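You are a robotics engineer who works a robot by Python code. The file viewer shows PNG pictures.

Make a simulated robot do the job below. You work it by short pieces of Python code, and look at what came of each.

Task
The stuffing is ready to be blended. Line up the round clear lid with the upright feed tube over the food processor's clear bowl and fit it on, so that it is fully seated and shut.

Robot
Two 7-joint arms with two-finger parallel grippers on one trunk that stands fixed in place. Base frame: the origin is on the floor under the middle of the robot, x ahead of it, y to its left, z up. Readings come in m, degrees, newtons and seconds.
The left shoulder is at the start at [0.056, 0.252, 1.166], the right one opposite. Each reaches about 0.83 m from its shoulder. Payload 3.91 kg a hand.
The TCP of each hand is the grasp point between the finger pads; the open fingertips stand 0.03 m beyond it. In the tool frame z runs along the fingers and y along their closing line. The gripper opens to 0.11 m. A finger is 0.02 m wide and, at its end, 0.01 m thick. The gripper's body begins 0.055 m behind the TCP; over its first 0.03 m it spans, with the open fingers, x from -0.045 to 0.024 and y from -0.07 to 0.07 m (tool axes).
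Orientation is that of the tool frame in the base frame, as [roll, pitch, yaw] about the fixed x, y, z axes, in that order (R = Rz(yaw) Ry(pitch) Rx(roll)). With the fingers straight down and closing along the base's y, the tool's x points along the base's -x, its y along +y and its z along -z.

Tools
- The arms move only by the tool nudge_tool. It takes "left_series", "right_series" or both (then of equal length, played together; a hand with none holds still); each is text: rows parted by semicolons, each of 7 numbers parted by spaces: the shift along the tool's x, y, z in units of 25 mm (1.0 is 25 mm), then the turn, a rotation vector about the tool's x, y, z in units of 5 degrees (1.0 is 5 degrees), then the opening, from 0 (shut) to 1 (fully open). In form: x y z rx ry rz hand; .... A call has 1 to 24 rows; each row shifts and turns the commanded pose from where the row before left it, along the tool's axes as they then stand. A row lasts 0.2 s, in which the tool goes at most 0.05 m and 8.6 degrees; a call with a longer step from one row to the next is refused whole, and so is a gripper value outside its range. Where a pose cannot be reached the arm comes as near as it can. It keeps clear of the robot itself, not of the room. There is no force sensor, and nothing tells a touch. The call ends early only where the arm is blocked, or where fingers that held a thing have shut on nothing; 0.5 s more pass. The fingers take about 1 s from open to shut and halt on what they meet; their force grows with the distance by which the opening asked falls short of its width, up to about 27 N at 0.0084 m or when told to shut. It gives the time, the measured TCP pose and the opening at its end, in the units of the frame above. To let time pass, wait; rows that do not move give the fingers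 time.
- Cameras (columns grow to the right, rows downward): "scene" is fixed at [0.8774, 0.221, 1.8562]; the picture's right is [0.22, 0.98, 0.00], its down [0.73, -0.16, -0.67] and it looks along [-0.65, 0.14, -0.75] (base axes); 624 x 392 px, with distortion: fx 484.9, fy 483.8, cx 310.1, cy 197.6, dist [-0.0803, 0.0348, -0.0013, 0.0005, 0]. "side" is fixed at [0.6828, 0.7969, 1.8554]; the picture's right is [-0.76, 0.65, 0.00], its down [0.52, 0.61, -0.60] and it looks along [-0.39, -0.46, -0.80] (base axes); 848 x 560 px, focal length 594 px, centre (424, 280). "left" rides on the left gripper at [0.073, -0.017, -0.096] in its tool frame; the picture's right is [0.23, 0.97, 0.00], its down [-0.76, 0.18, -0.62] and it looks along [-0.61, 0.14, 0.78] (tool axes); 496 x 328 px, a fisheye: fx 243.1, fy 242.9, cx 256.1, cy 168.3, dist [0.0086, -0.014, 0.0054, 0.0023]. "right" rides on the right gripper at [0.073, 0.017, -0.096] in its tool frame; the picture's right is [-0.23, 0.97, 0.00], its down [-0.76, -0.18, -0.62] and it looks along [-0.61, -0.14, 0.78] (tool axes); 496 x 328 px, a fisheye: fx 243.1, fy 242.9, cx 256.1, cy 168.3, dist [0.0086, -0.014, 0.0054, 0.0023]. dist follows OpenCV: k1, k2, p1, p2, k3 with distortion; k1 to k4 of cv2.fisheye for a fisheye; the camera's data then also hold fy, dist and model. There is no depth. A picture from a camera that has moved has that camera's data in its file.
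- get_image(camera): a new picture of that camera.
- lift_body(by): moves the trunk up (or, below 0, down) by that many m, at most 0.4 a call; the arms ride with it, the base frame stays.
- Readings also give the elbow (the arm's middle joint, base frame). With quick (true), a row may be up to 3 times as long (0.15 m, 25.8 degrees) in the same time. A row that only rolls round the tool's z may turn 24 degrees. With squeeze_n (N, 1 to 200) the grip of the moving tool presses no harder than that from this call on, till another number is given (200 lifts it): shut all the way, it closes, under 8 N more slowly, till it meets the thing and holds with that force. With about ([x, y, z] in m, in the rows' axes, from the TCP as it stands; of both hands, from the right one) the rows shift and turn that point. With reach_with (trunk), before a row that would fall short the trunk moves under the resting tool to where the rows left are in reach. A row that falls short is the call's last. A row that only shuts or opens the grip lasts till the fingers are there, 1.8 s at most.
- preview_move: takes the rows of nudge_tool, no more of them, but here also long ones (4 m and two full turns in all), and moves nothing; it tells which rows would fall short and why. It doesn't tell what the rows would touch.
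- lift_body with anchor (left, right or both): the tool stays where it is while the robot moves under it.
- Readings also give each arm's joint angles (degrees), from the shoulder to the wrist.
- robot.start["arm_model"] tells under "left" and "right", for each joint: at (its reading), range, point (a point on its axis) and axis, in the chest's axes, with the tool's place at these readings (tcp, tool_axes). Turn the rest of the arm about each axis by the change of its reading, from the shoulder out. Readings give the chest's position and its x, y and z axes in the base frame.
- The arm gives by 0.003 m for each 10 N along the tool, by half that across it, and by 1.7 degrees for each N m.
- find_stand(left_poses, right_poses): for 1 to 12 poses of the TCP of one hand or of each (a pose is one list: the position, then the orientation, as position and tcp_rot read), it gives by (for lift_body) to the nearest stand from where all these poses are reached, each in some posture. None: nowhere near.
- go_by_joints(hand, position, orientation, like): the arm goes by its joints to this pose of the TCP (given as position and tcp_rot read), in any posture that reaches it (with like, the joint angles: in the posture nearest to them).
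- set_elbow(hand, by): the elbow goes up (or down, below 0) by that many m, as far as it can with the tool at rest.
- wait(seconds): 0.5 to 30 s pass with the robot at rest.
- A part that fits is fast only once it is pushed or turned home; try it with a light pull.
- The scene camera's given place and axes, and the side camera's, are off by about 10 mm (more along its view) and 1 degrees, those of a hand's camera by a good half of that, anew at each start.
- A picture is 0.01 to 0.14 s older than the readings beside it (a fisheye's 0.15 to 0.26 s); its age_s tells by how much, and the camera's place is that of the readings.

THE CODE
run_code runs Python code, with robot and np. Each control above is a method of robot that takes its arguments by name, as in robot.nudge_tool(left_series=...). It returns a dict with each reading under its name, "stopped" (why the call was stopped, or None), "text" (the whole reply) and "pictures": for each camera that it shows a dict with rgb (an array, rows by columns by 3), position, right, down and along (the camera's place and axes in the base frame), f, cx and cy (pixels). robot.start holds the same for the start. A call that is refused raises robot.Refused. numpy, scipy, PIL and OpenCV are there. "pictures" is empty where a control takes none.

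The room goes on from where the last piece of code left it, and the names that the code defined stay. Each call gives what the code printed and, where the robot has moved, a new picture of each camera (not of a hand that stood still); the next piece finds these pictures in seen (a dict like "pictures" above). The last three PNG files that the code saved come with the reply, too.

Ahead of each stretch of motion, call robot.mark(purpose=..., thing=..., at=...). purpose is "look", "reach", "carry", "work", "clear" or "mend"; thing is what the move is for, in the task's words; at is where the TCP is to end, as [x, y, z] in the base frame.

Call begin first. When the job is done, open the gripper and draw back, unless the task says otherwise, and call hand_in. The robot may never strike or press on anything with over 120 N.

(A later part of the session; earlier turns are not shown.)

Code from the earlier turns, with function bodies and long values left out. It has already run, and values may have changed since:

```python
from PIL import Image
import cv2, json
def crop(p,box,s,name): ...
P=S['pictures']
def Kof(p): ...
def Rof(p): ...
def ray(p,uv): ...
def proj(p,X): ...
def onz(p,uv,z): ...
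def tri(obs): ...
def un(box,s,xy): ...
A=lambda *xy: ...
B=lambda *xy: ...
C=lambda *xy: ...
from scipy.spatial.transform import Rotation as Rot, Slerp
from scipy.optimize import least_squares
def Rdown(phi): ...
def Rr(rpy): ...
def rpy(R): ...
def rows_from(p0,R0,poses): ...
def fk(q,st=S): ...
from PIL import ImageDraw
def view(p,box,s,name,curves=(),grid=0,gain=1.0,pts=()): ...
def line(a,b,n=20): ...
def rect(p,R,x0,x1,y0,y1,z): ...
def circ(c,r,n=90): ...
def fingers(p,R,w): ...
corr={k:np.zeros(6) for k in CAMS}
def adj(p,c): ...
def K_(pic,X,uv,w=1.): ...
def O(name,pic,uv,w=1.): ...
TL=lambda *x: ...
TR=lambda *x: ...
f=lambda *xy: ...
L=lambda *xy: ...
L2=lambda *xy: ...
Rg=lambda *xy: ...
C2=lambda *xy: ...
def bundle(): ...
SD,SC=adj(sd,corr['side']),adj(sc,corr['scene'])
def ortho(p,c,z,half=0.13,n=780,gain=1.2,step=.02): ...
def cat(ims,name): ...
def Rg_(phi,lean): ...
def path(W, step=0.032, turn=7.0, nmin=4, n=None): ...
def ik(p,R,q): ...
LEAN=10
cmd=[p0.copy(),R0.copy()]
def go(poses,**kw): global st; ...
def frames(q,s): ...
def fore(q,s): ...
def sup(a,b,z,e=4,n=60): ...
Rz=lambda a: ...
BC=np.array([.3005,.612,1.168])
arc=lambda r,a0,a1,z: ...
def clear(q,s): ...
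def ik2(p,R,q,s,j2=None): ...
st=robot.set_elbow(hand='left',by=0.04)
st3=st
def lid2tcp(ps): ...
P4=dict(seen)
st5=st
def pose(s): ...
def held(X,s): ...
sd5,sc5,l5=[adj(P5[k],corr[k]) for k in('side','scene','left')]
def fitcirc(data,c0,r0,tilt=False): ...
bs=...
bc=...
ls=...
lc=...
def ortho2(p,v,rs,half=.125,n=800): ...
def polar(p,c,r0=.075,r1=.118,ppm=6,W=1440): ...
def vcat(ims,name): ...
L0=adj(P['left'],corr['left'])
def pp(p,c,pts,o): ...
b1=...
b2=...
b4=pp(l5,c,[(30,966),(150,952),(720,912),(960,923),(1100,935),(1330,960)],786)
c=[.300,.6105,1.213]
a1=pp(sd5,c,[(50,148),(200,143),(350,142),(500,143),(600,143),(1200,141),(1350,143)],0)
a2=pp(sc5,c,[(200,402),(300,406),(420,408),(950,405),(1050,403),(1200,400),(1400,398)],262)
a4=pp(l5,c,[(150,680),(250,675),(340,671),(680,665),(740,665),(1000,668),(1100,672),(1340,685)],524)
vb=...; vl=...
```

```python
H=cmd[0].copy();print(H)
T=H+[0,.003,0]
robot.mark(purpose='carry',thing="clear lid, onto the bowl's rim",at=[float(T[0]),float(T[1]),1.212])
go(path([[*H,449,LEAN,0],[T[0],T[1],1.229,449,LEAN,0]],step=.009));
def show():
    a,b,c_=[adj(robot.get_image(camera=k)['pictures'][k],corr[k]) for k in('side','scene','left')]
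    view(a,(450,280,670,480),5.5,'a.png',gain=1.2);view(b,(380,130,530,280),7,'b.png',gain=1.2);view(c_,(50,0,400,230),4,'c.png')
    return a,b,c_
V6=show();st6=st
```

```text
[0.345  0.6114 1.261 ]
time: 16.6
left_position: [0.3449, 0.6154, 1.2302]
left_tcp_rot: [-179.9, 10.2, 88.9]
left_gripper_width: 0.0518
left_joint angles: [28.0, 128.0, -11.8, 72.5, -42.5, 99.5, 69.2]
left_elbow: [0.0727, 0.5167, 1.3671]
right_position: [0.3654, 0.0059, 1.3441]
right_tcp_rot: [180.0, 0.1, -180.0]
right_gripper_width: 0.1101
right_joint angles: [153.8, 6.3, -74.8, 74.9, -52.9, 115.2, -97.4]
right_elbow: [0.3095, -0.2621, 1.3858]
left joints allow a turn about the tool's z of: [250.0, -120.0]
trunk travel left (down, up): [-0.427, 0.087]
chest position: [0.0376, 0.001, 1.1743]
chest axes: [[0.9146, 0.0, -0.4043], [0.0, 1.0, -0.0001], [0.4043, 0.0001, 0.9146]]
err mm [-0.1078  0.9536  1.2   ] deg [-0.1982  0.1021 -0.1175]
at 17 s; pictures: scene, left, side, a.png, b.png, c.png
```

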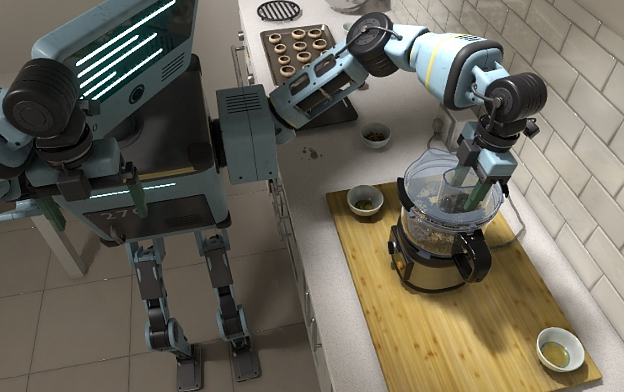

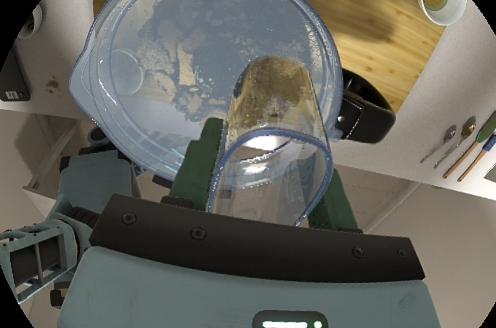

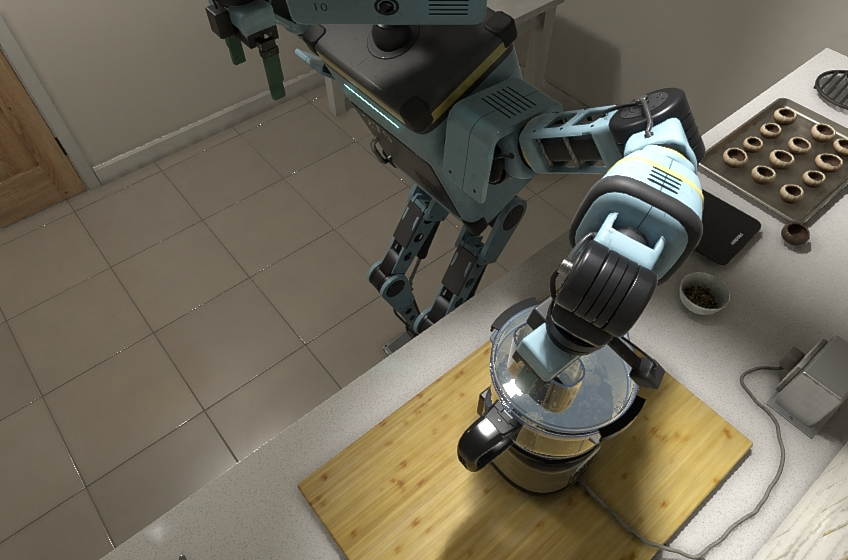

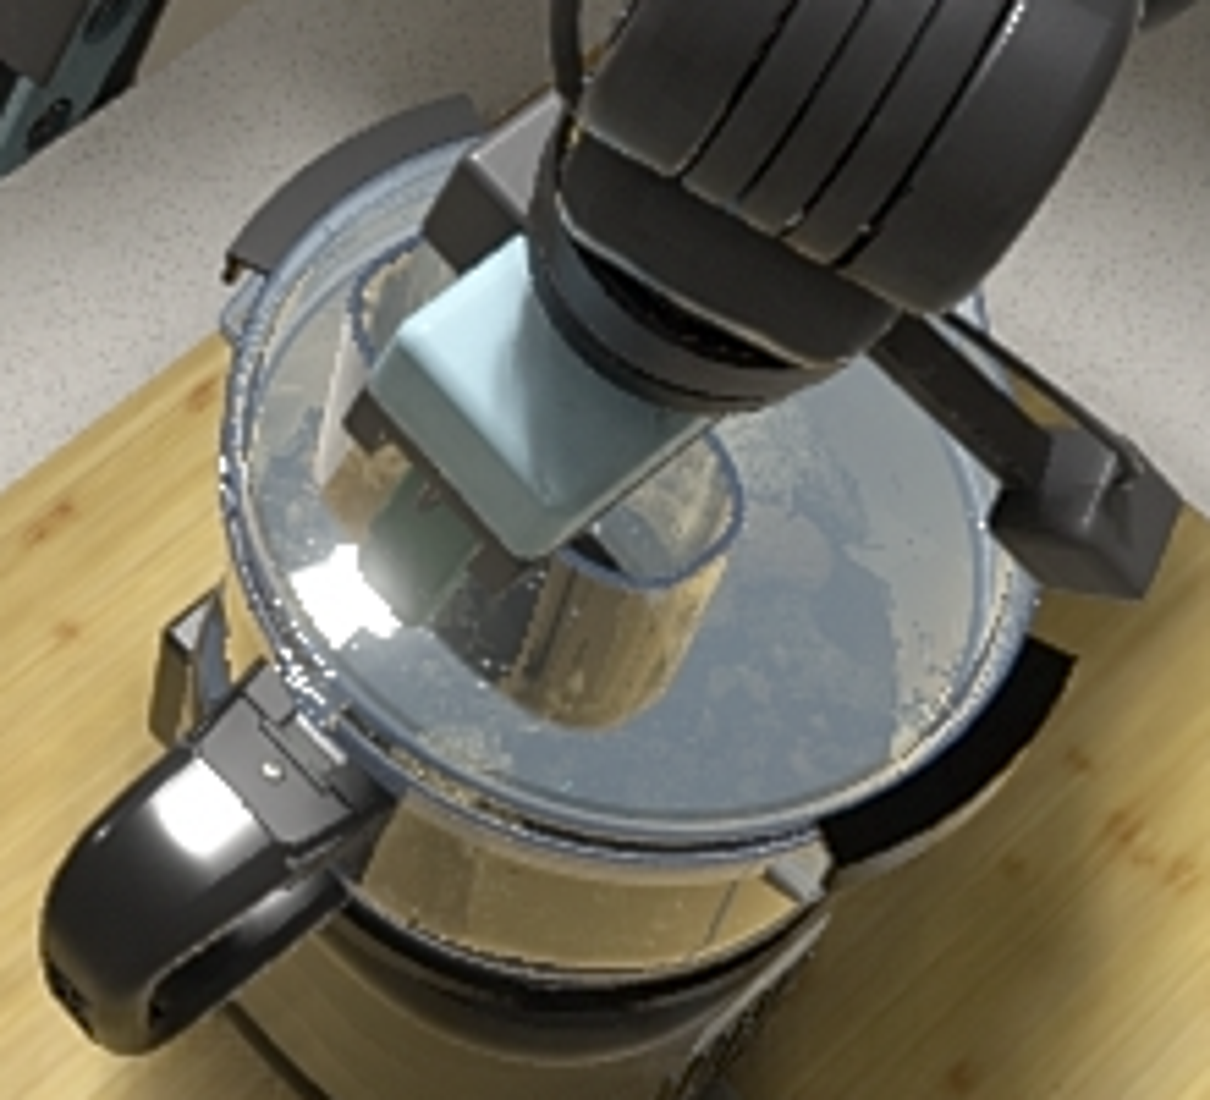

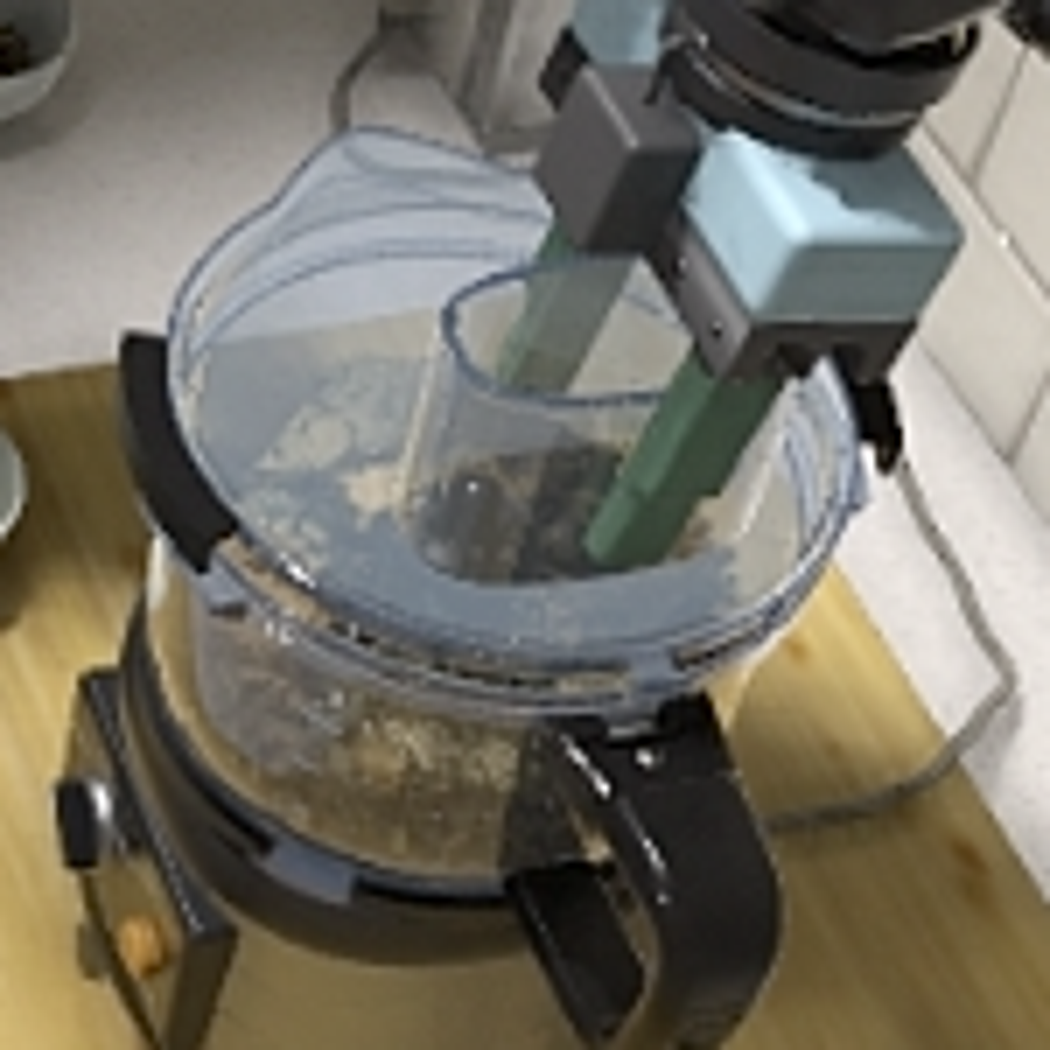

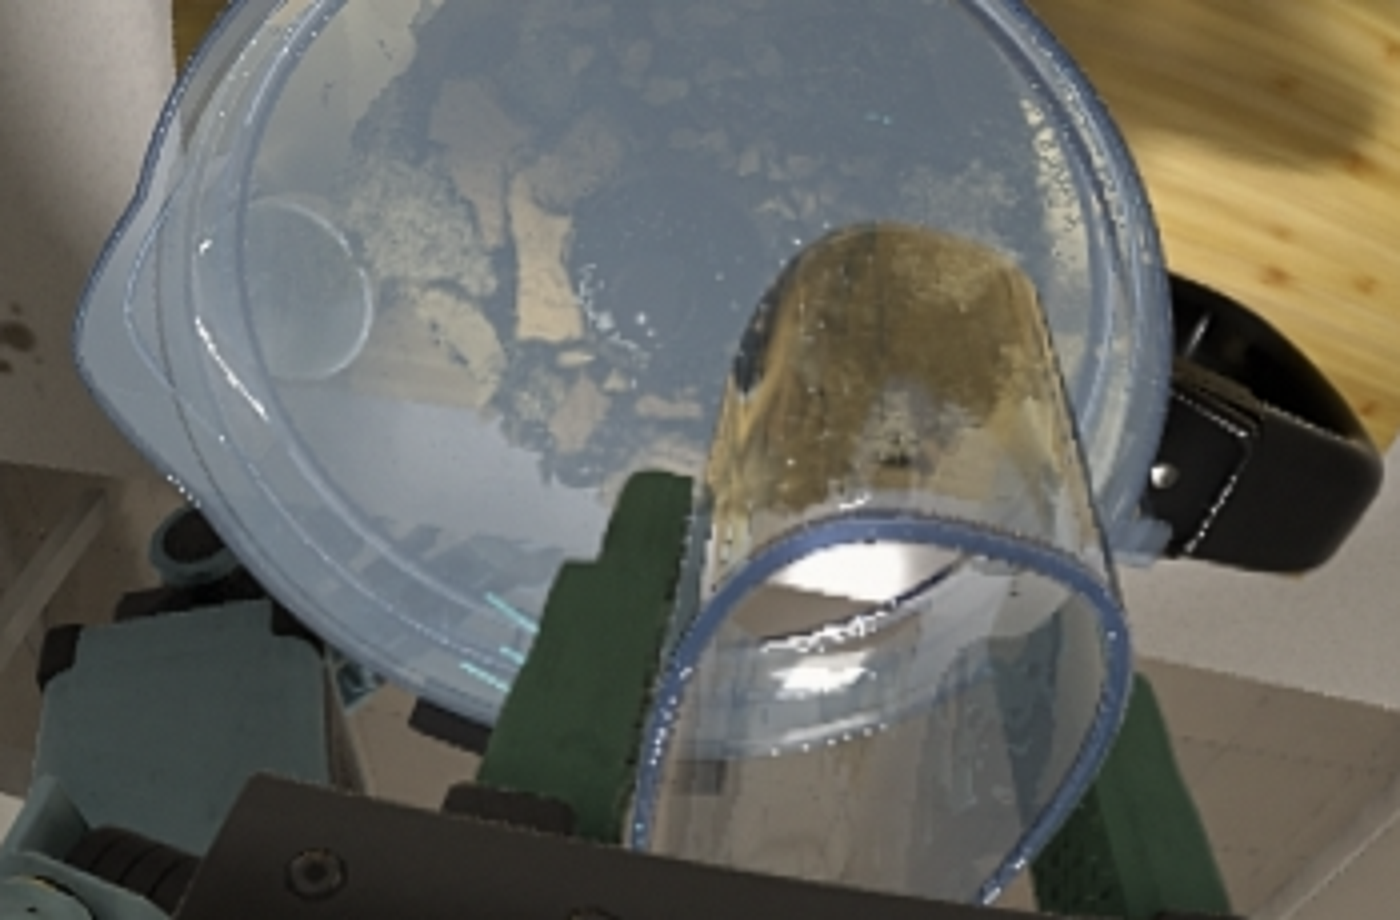

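```python
T=np.array([.3438,.6144,1.211])
go([(np.array([T[0],T[1],z]),Rg_(449,LEAN),0) for z in(1.226,1.222,1.218,1.214,1.211)]);
V7=show();st7=st
```

```text
time: 17.7
left_position: [0.3445, 0.6145, 1.2228]
left_tcp_rot: [-178.9, 10.4, 89.2]
left_gripper_width: 0.0518
left_joint angles: [27.6, 127.6, -12.2, 73.0, -42.7, 99.4, 69.4]
left_elbow: [0.0727, 0.5214, 1.3672]
right_position: [0.3652, 0.004, 1.3437]
right_tcp_rot: [180.0, 0.0, -180.0]
right_gripper_width: 0.1101
right_joint angles: [153.8, 6.4, -74.9, 75.0, -52.9, 115.2, -97.3]
right_elbow: [0.3095, -0.2621, 1.3858]
left joints allow a turn about the tool's z of: [250.0, -120.0]
trunk travel left (down, up): [-0.427, 0.087]
chest position: [0.0369, -0.0002, 1.1734]
chest axes: [[0.9149, 0.0003, -0.4038], [0.0, 1.0, 0.0006], [0.4038, -0.0006, 0.9149]]
err mm [ 0.7  0.1 11.8] deg [-0.3829  1.0888  0.0052]
at 18 s; pictures: scene, left, side, a.png, b.png, c.png
```

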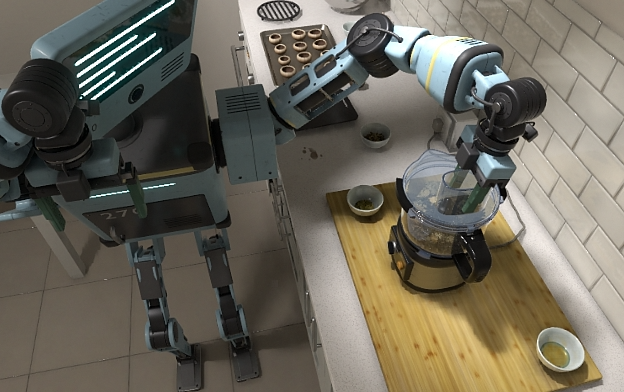

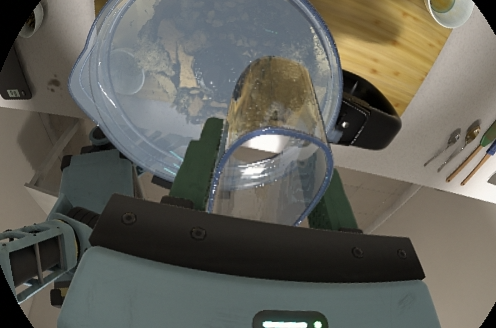

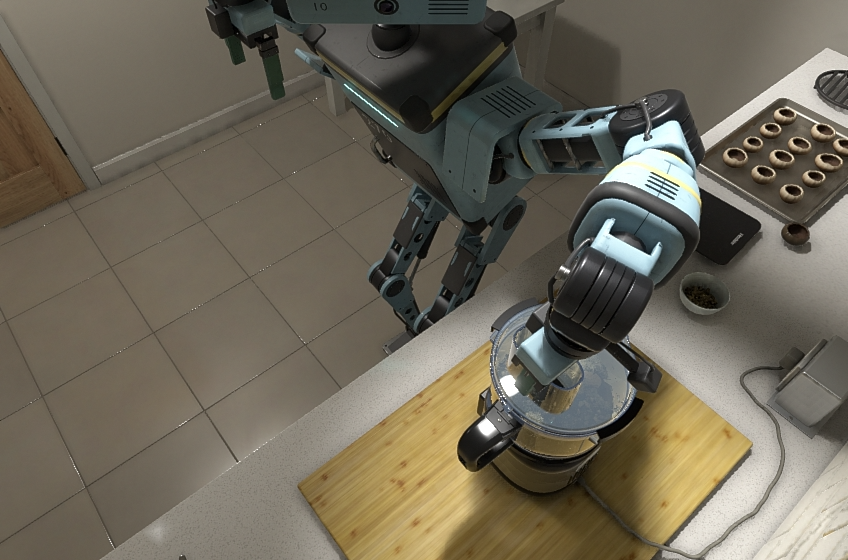

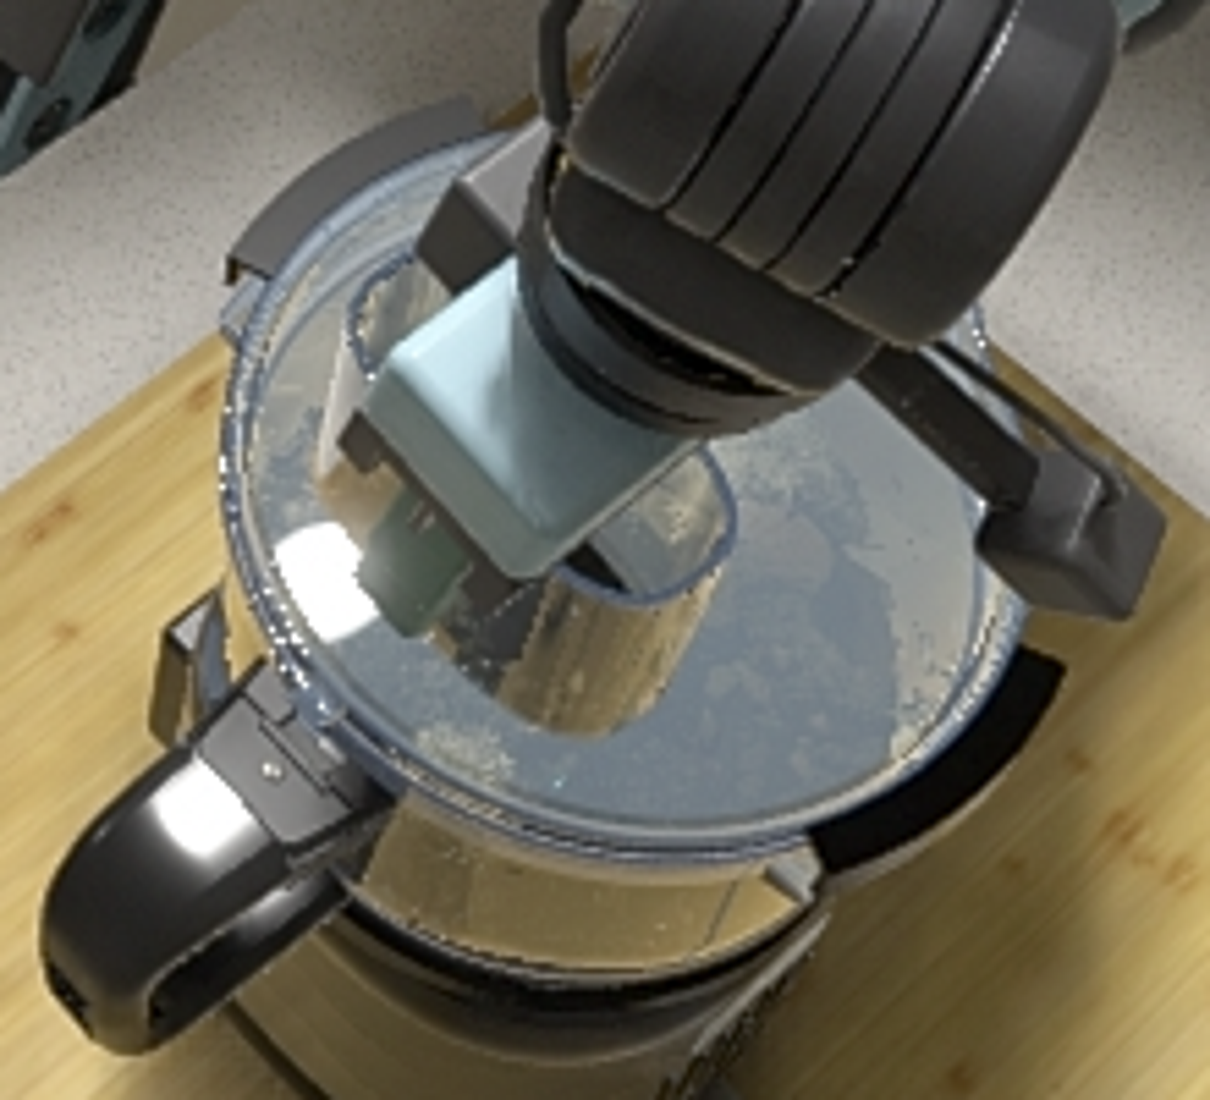

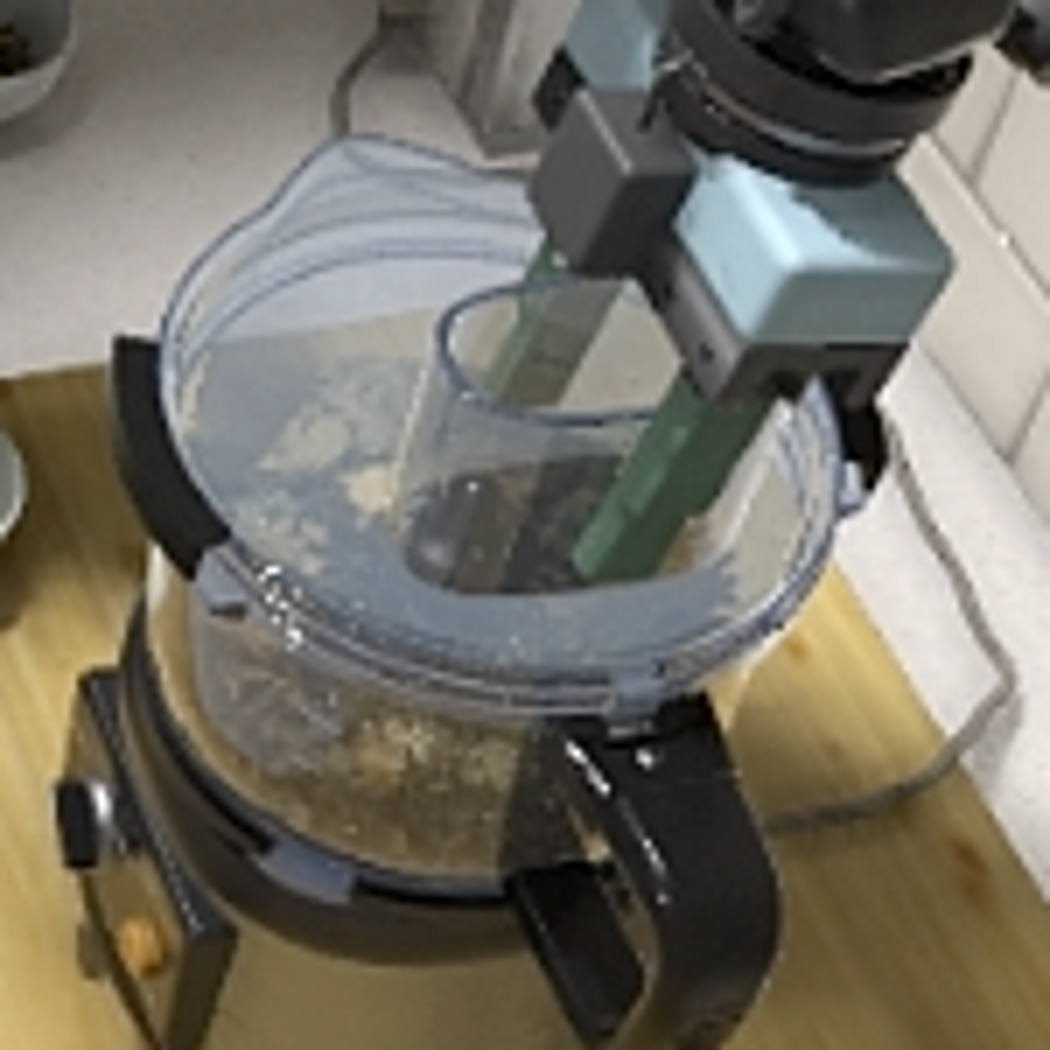

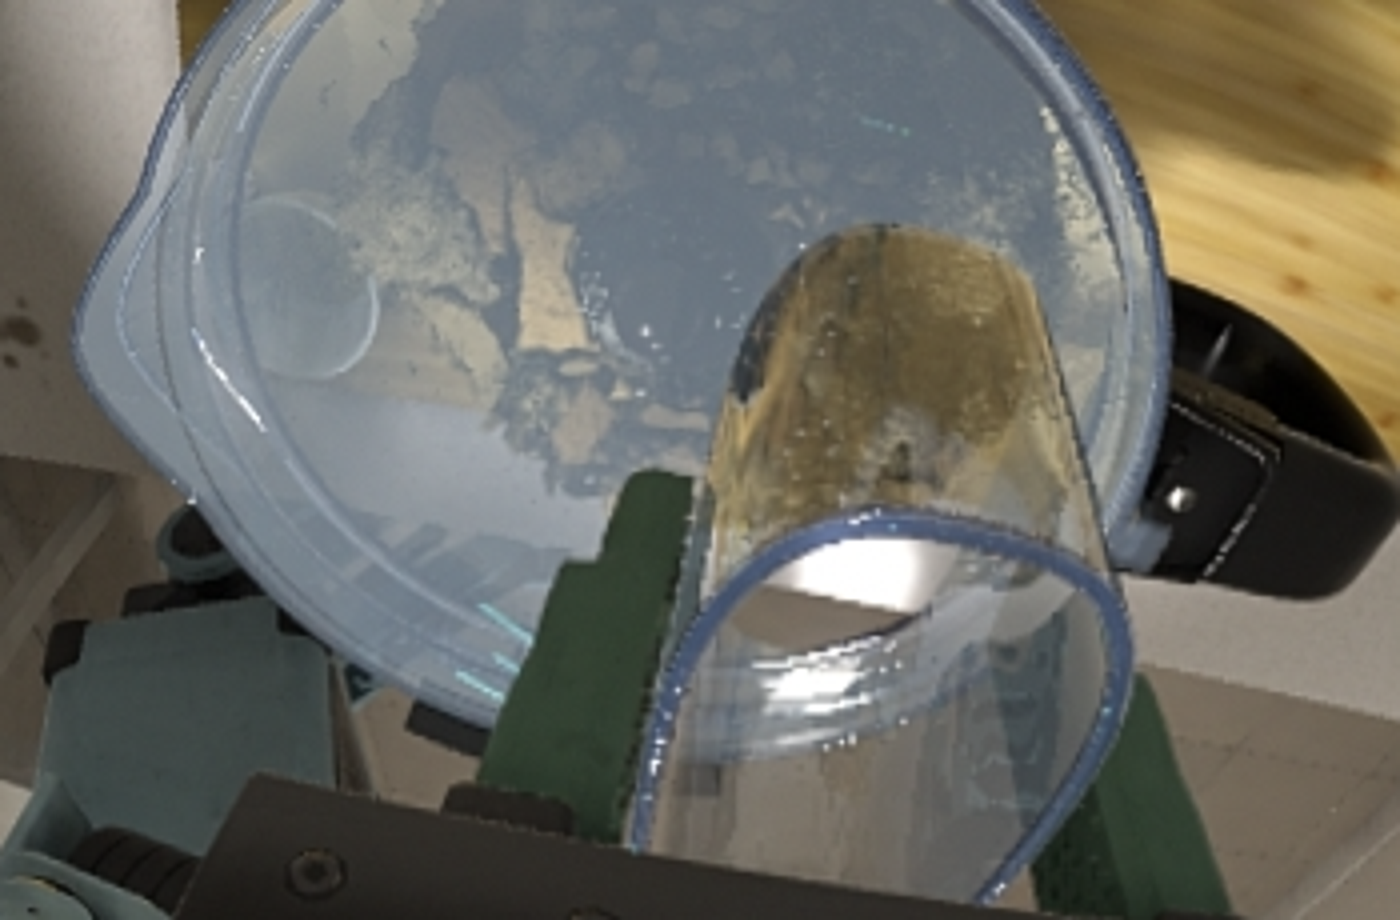

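```python
p5,R5=pose(st5)
def lidc(s):
    p,R=pose(s);return (np.array([.2993,.6103,1.212])-p5)@R5@R.T+p
print(lidc(st6),lidc(st7))
c=[.2997,.6133,1.1745]
vcat([polar(p,c) for p in V7],'a.png')
vcat([polar(p,[.2997,.6133,1.181]) for p in V6],'b.png')
vcat([polar(p,[.2997,.6133,1.1606]) for p in (SD,V7[0],SC,V7[1],V7[2])],'c.png')
```

```text
[0.3005 0.6134 1.181 ] [0.2993 0.6122 1.1744]
at 18 s; pictures: a.png, b.png, c.png
```

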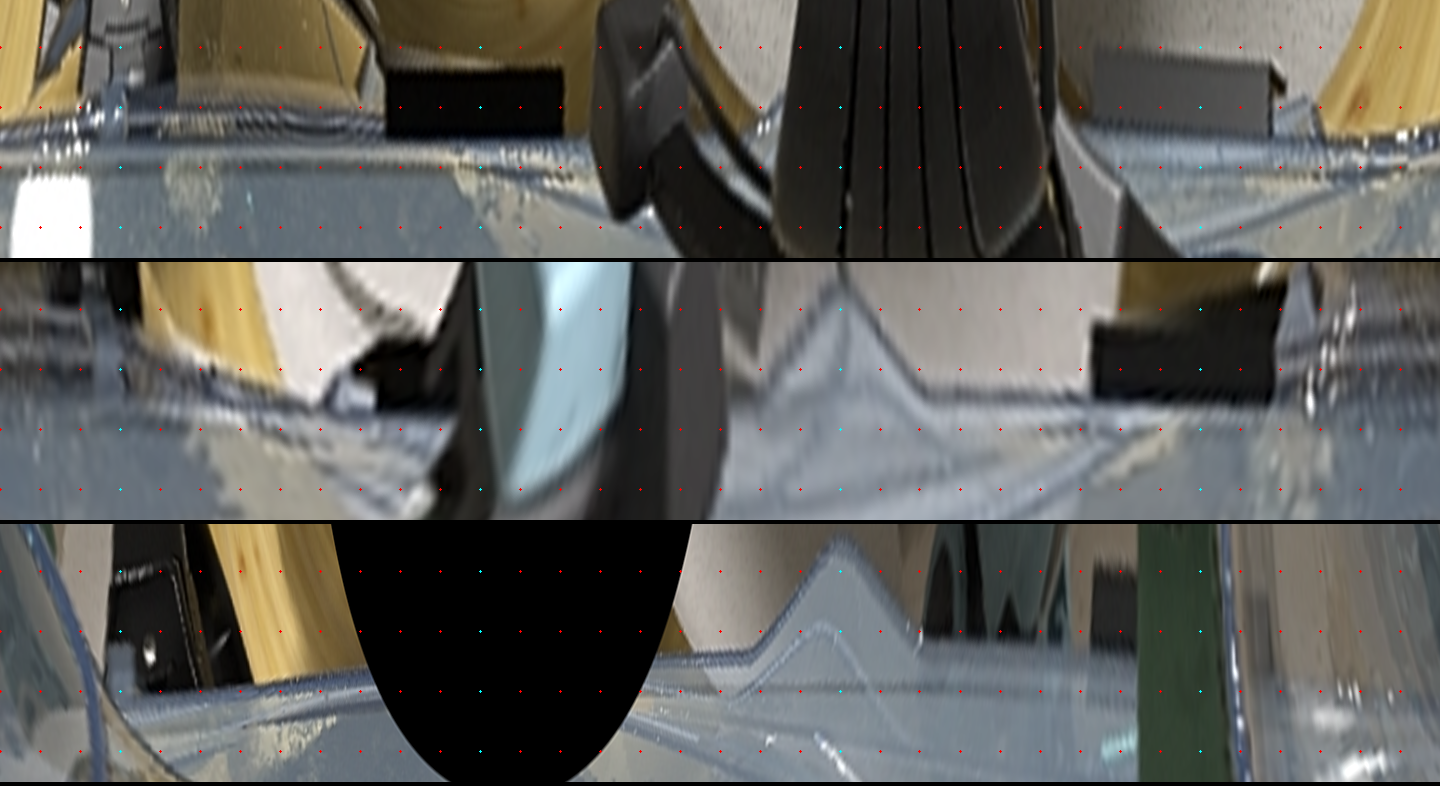

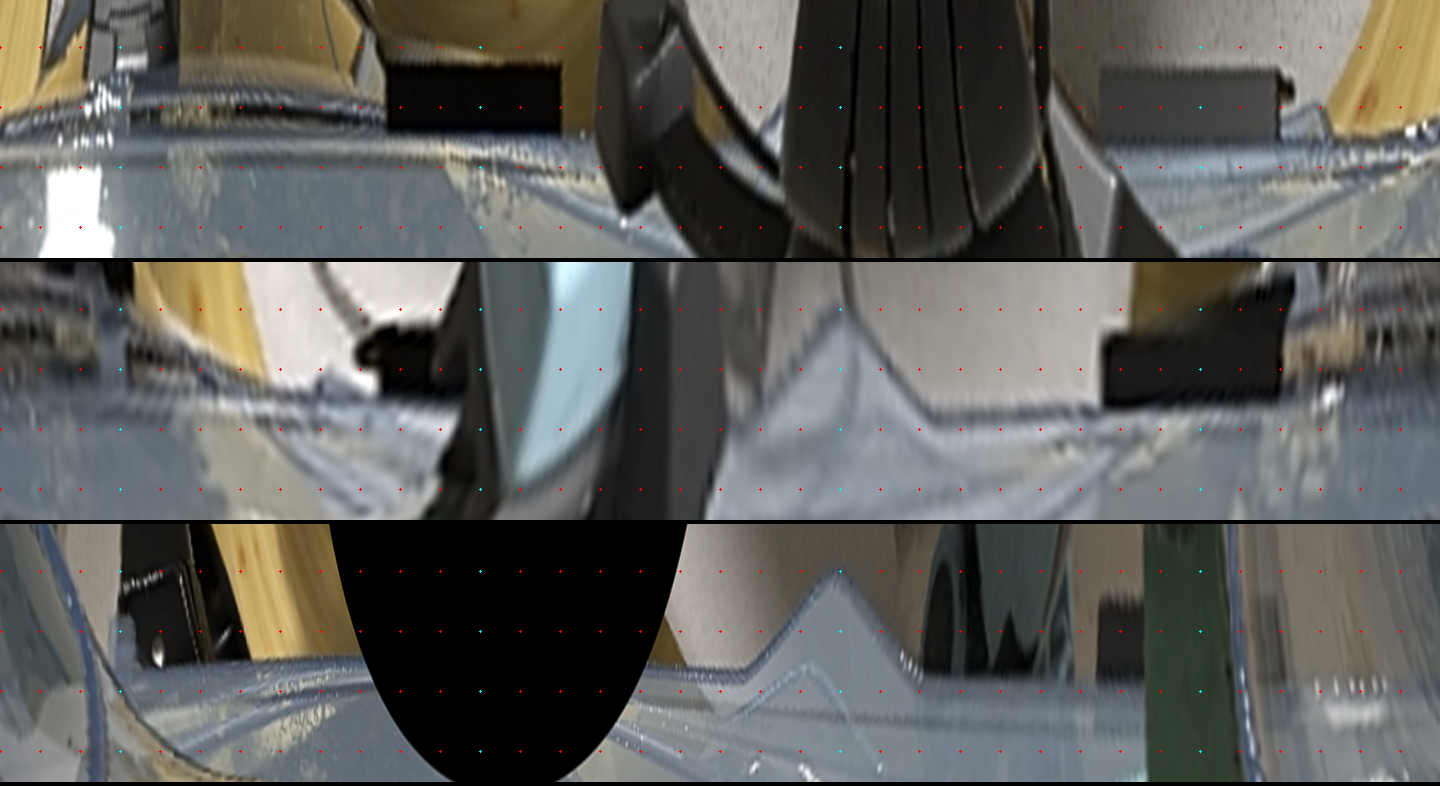

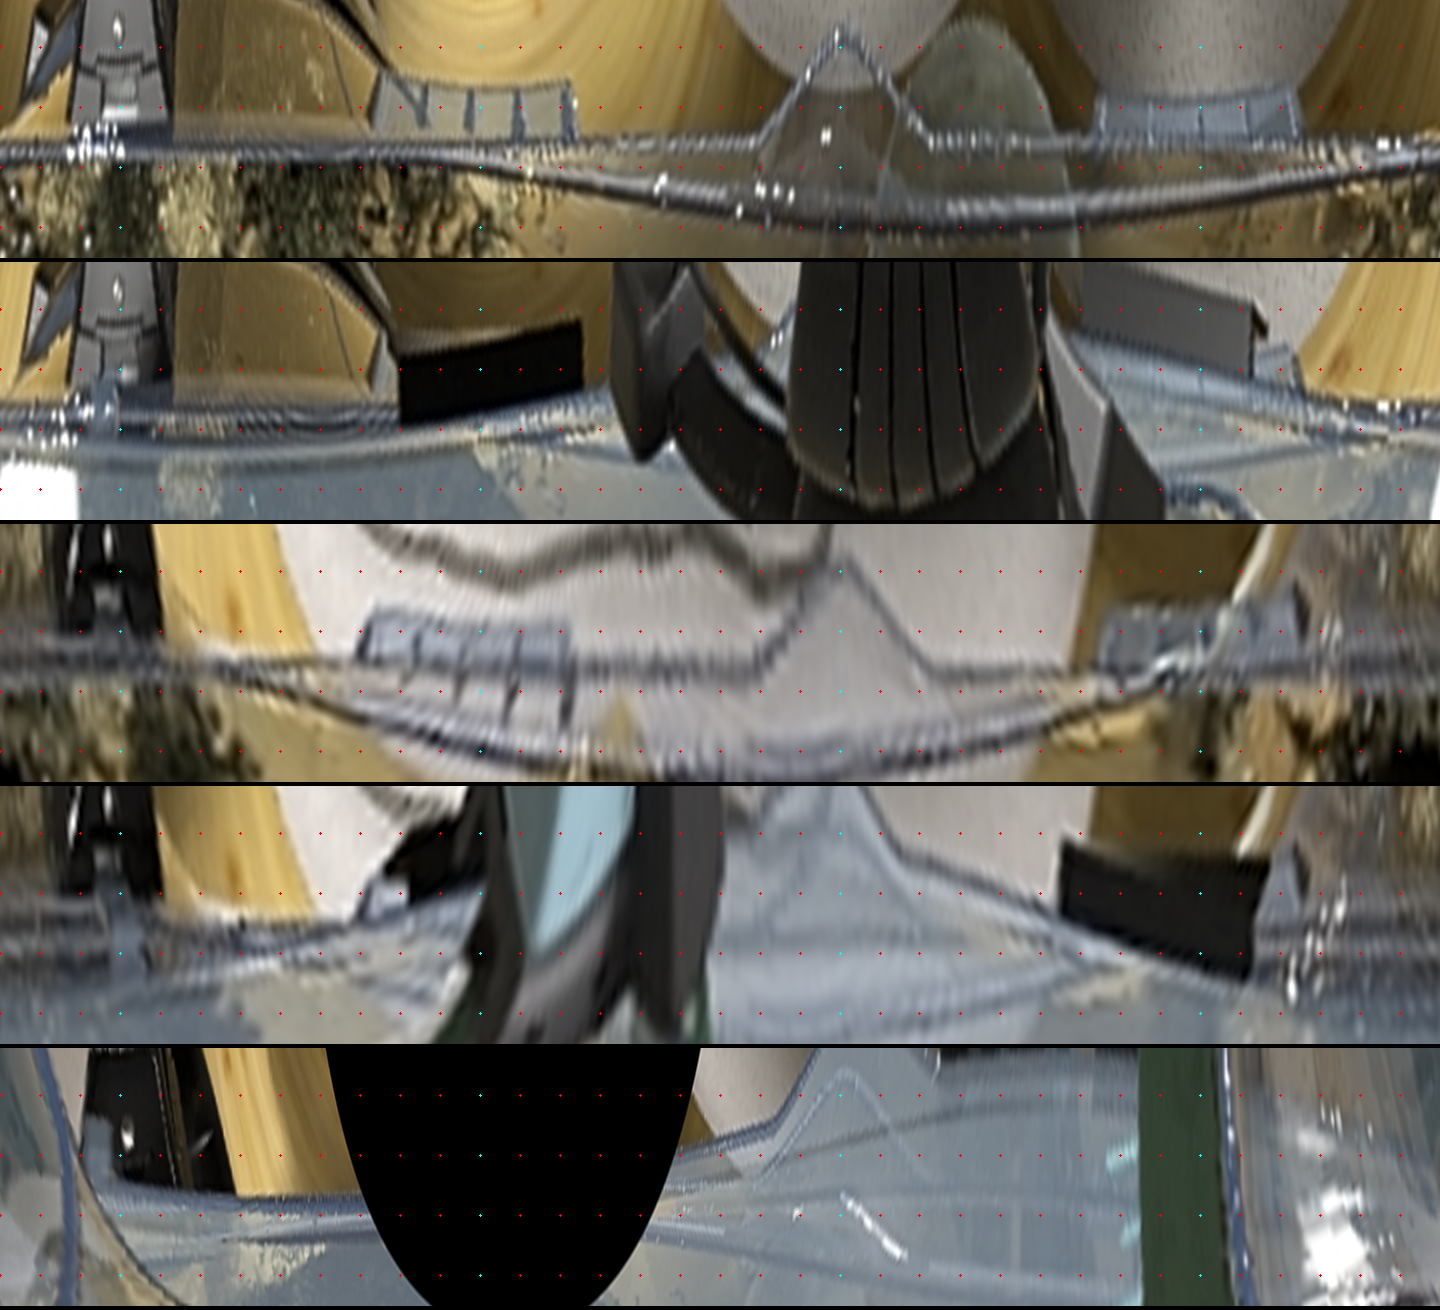

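```python
for s in(st3,st5,st6,st7):
    a,b,_=fk(s['left_joint angles'],s);p,R=pose(s);print((p-a)*1000,Rot.from_matrix(R@b.T).as_rotvec(degrees=True))
def avg(k,n=6):
    ps=[robot.get_image(camera=k)['pictures'][k] for i in range(n)];p=dict(ps[0]);p['rgb']=np.mean([x['rgb'] for x in ps],axis=0).round().astype(np.uint8);return adj(p,corr[k])
W7=[avg(k) for k in('side','scene','left')]
def enh(p):
    q=dict(p);g=p['rgb'].astype(np.float32);q['rgb']=np.clip(128+3.5*(g-cv2.GaussianBlur(g,(0,0),5)),0,255).astype(np.uint8);return q
c=[.2997,.6133,1.1745]
d1=pp(V7[0],c,[(50,150),(200,143),(350,143),(500,143),(580,143),(1100,132),(1200,138),(1300,143),(1380,147)],0)
d2=pp(V7[1],c,[(250,408),(330,412),(420,412),(950,396),(1050,399),(1150,403),(1250,407),(1400,408)],262)
d3=pp(V7[2],c,[(150,699),(250,688),(340,674),(680,660),(740,655),(1000,644),(1100,650),(1340,688)],524)
fitcirc([d1,d2],c,.094,True);fitcirc([d1,d2,d3],c,.094,True)
view(enh(W7[2]),(60,0,370,210),4.5,'a.png');view(enh(V6[2]),(60,0,370,210),4.5,'b.png');view(enh(P4['left']),(60,0,370,210),4.5,'c.png')
```

```text
[ 0.6281 -0.0669  1.5392] [ 0.0018 -0.0097  0.0118]
[-0.5326 -0.6341 -0.6027] [0.0151 0.052  0.0192]
[-0.0135 -1.2885  0.6219] [-0.0365 -0.003  -0.0573]
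[ 0.9092 -1.1277  1.4496] [ 0.0078 -0.0129  0.009 ]
[0.2986 0.613  1.1741 0.0943] [0.3968 0.8781] rms 0.2
[0.2977 0.6132 1.1734 0.094 ] [1.612  0.8881] rms 0.65
at 18 s; pictures: a.png, b.png, c.png
```

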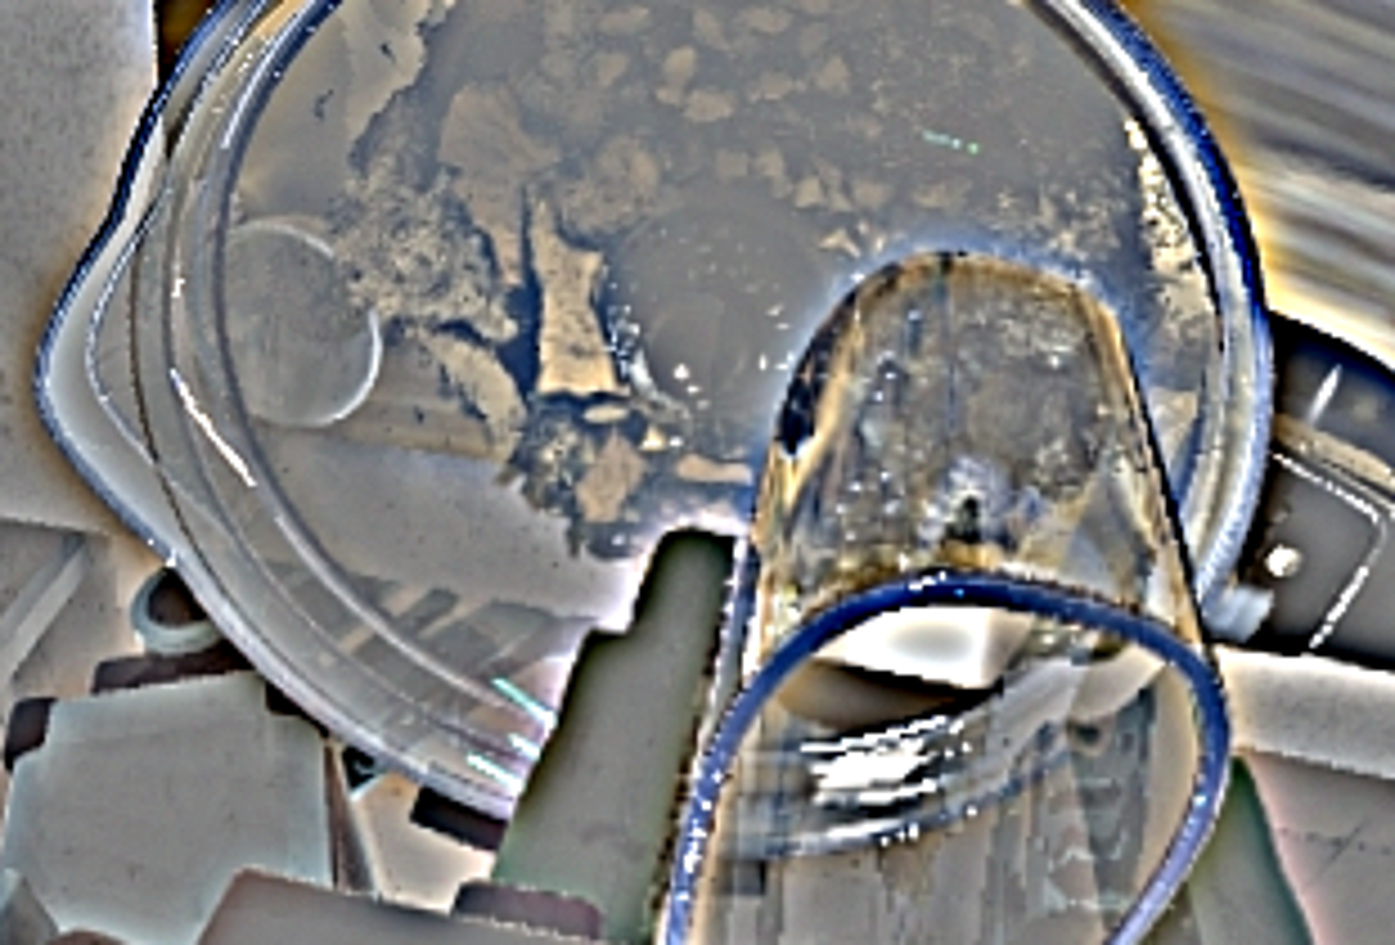

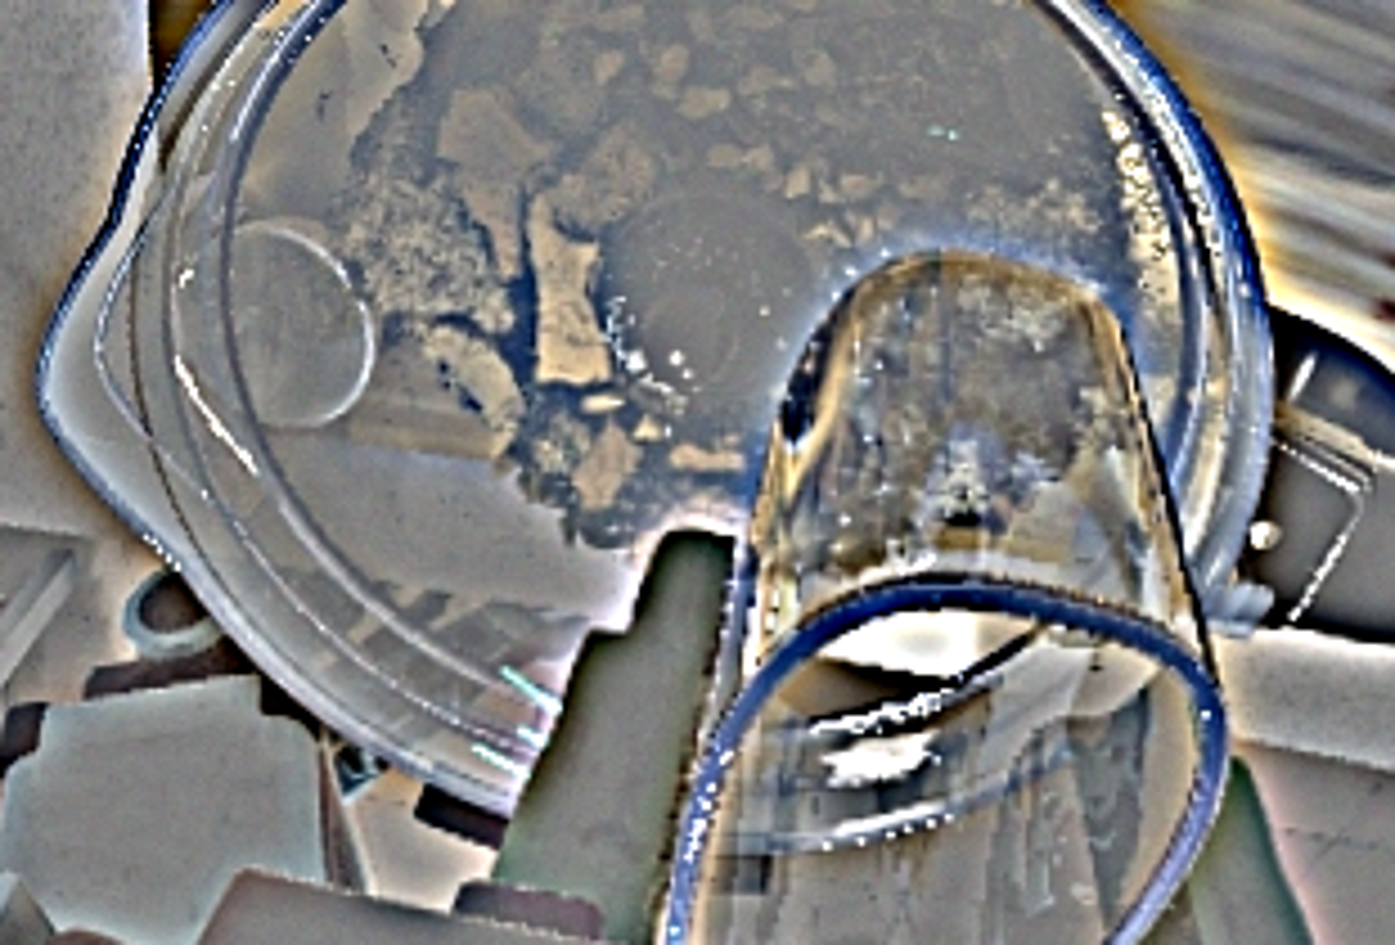

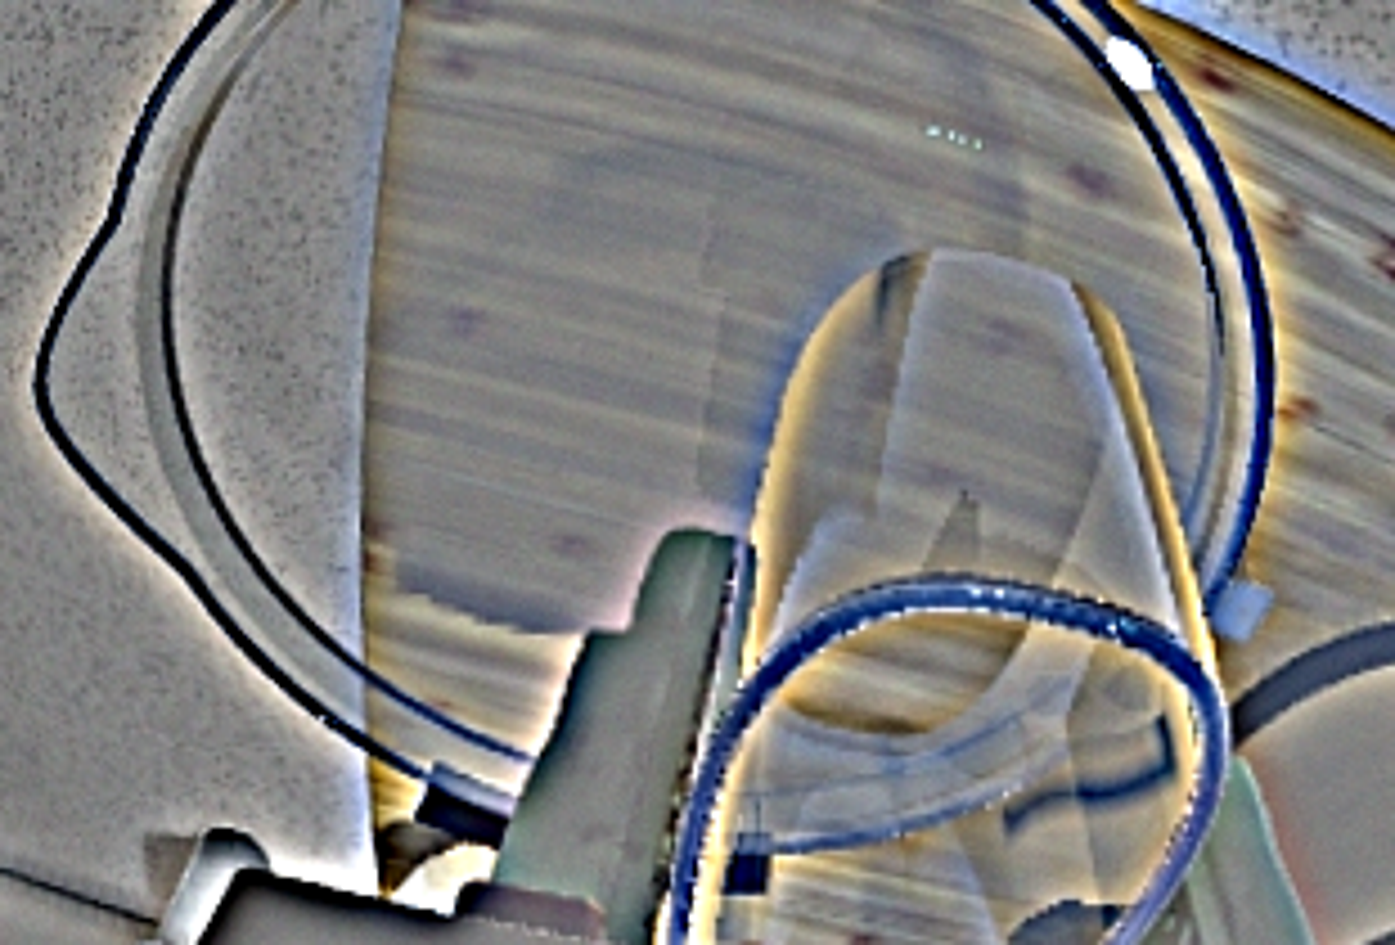

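```python
c=[.2985,.6133,1.160]
q=dict(W7[2]);q['rgb']=P4['left']['rgb']
kw=dict(r0=.08,r1=.105,ppm=12)
vcat([polar(enh(W7[2]),c,**kw),polar(enh(q),c,**kw),polar(enh(V6[2]),c,**kw),polar(enh(l5),c,**kw)],'a.png')
c=[.2997,.6133,1.1606]
vcat([polar(enh(p),c,**kw) for p in (SD,W7[0],SC,W7[1])],'b.png')
cat([view(p,(440,205,500,250),9,None,gain=1.5) for p in (sc5,V6[1],W7[1])],'c1.png')
vcat([Image.open('c1.png'),(cat([view(p,(390,172,450,232),9,None,gain=1.5) for p in (SC,V6[1],W7[1])],'c1.png'),Image.open('c1.png'))[1]],'c.png') if False else None
r1=[view(p,(450,175,515,245),8,None,gain=1.5) for p in (sc5,V6[1],W7[1])];r2=[view(p,(390,160,455,230),8,None,gain=1.5) for p in (sc5,V6[1],W7[1])]
import os;os.remove('c1.png')
Image.fromarray(np.vstack([np.hstack([np.array(i) for i in r]) for r in(r1,r2)])).save('c.png')
```

```text
at 18 s; pictures: a.png, b.png, c.png
```

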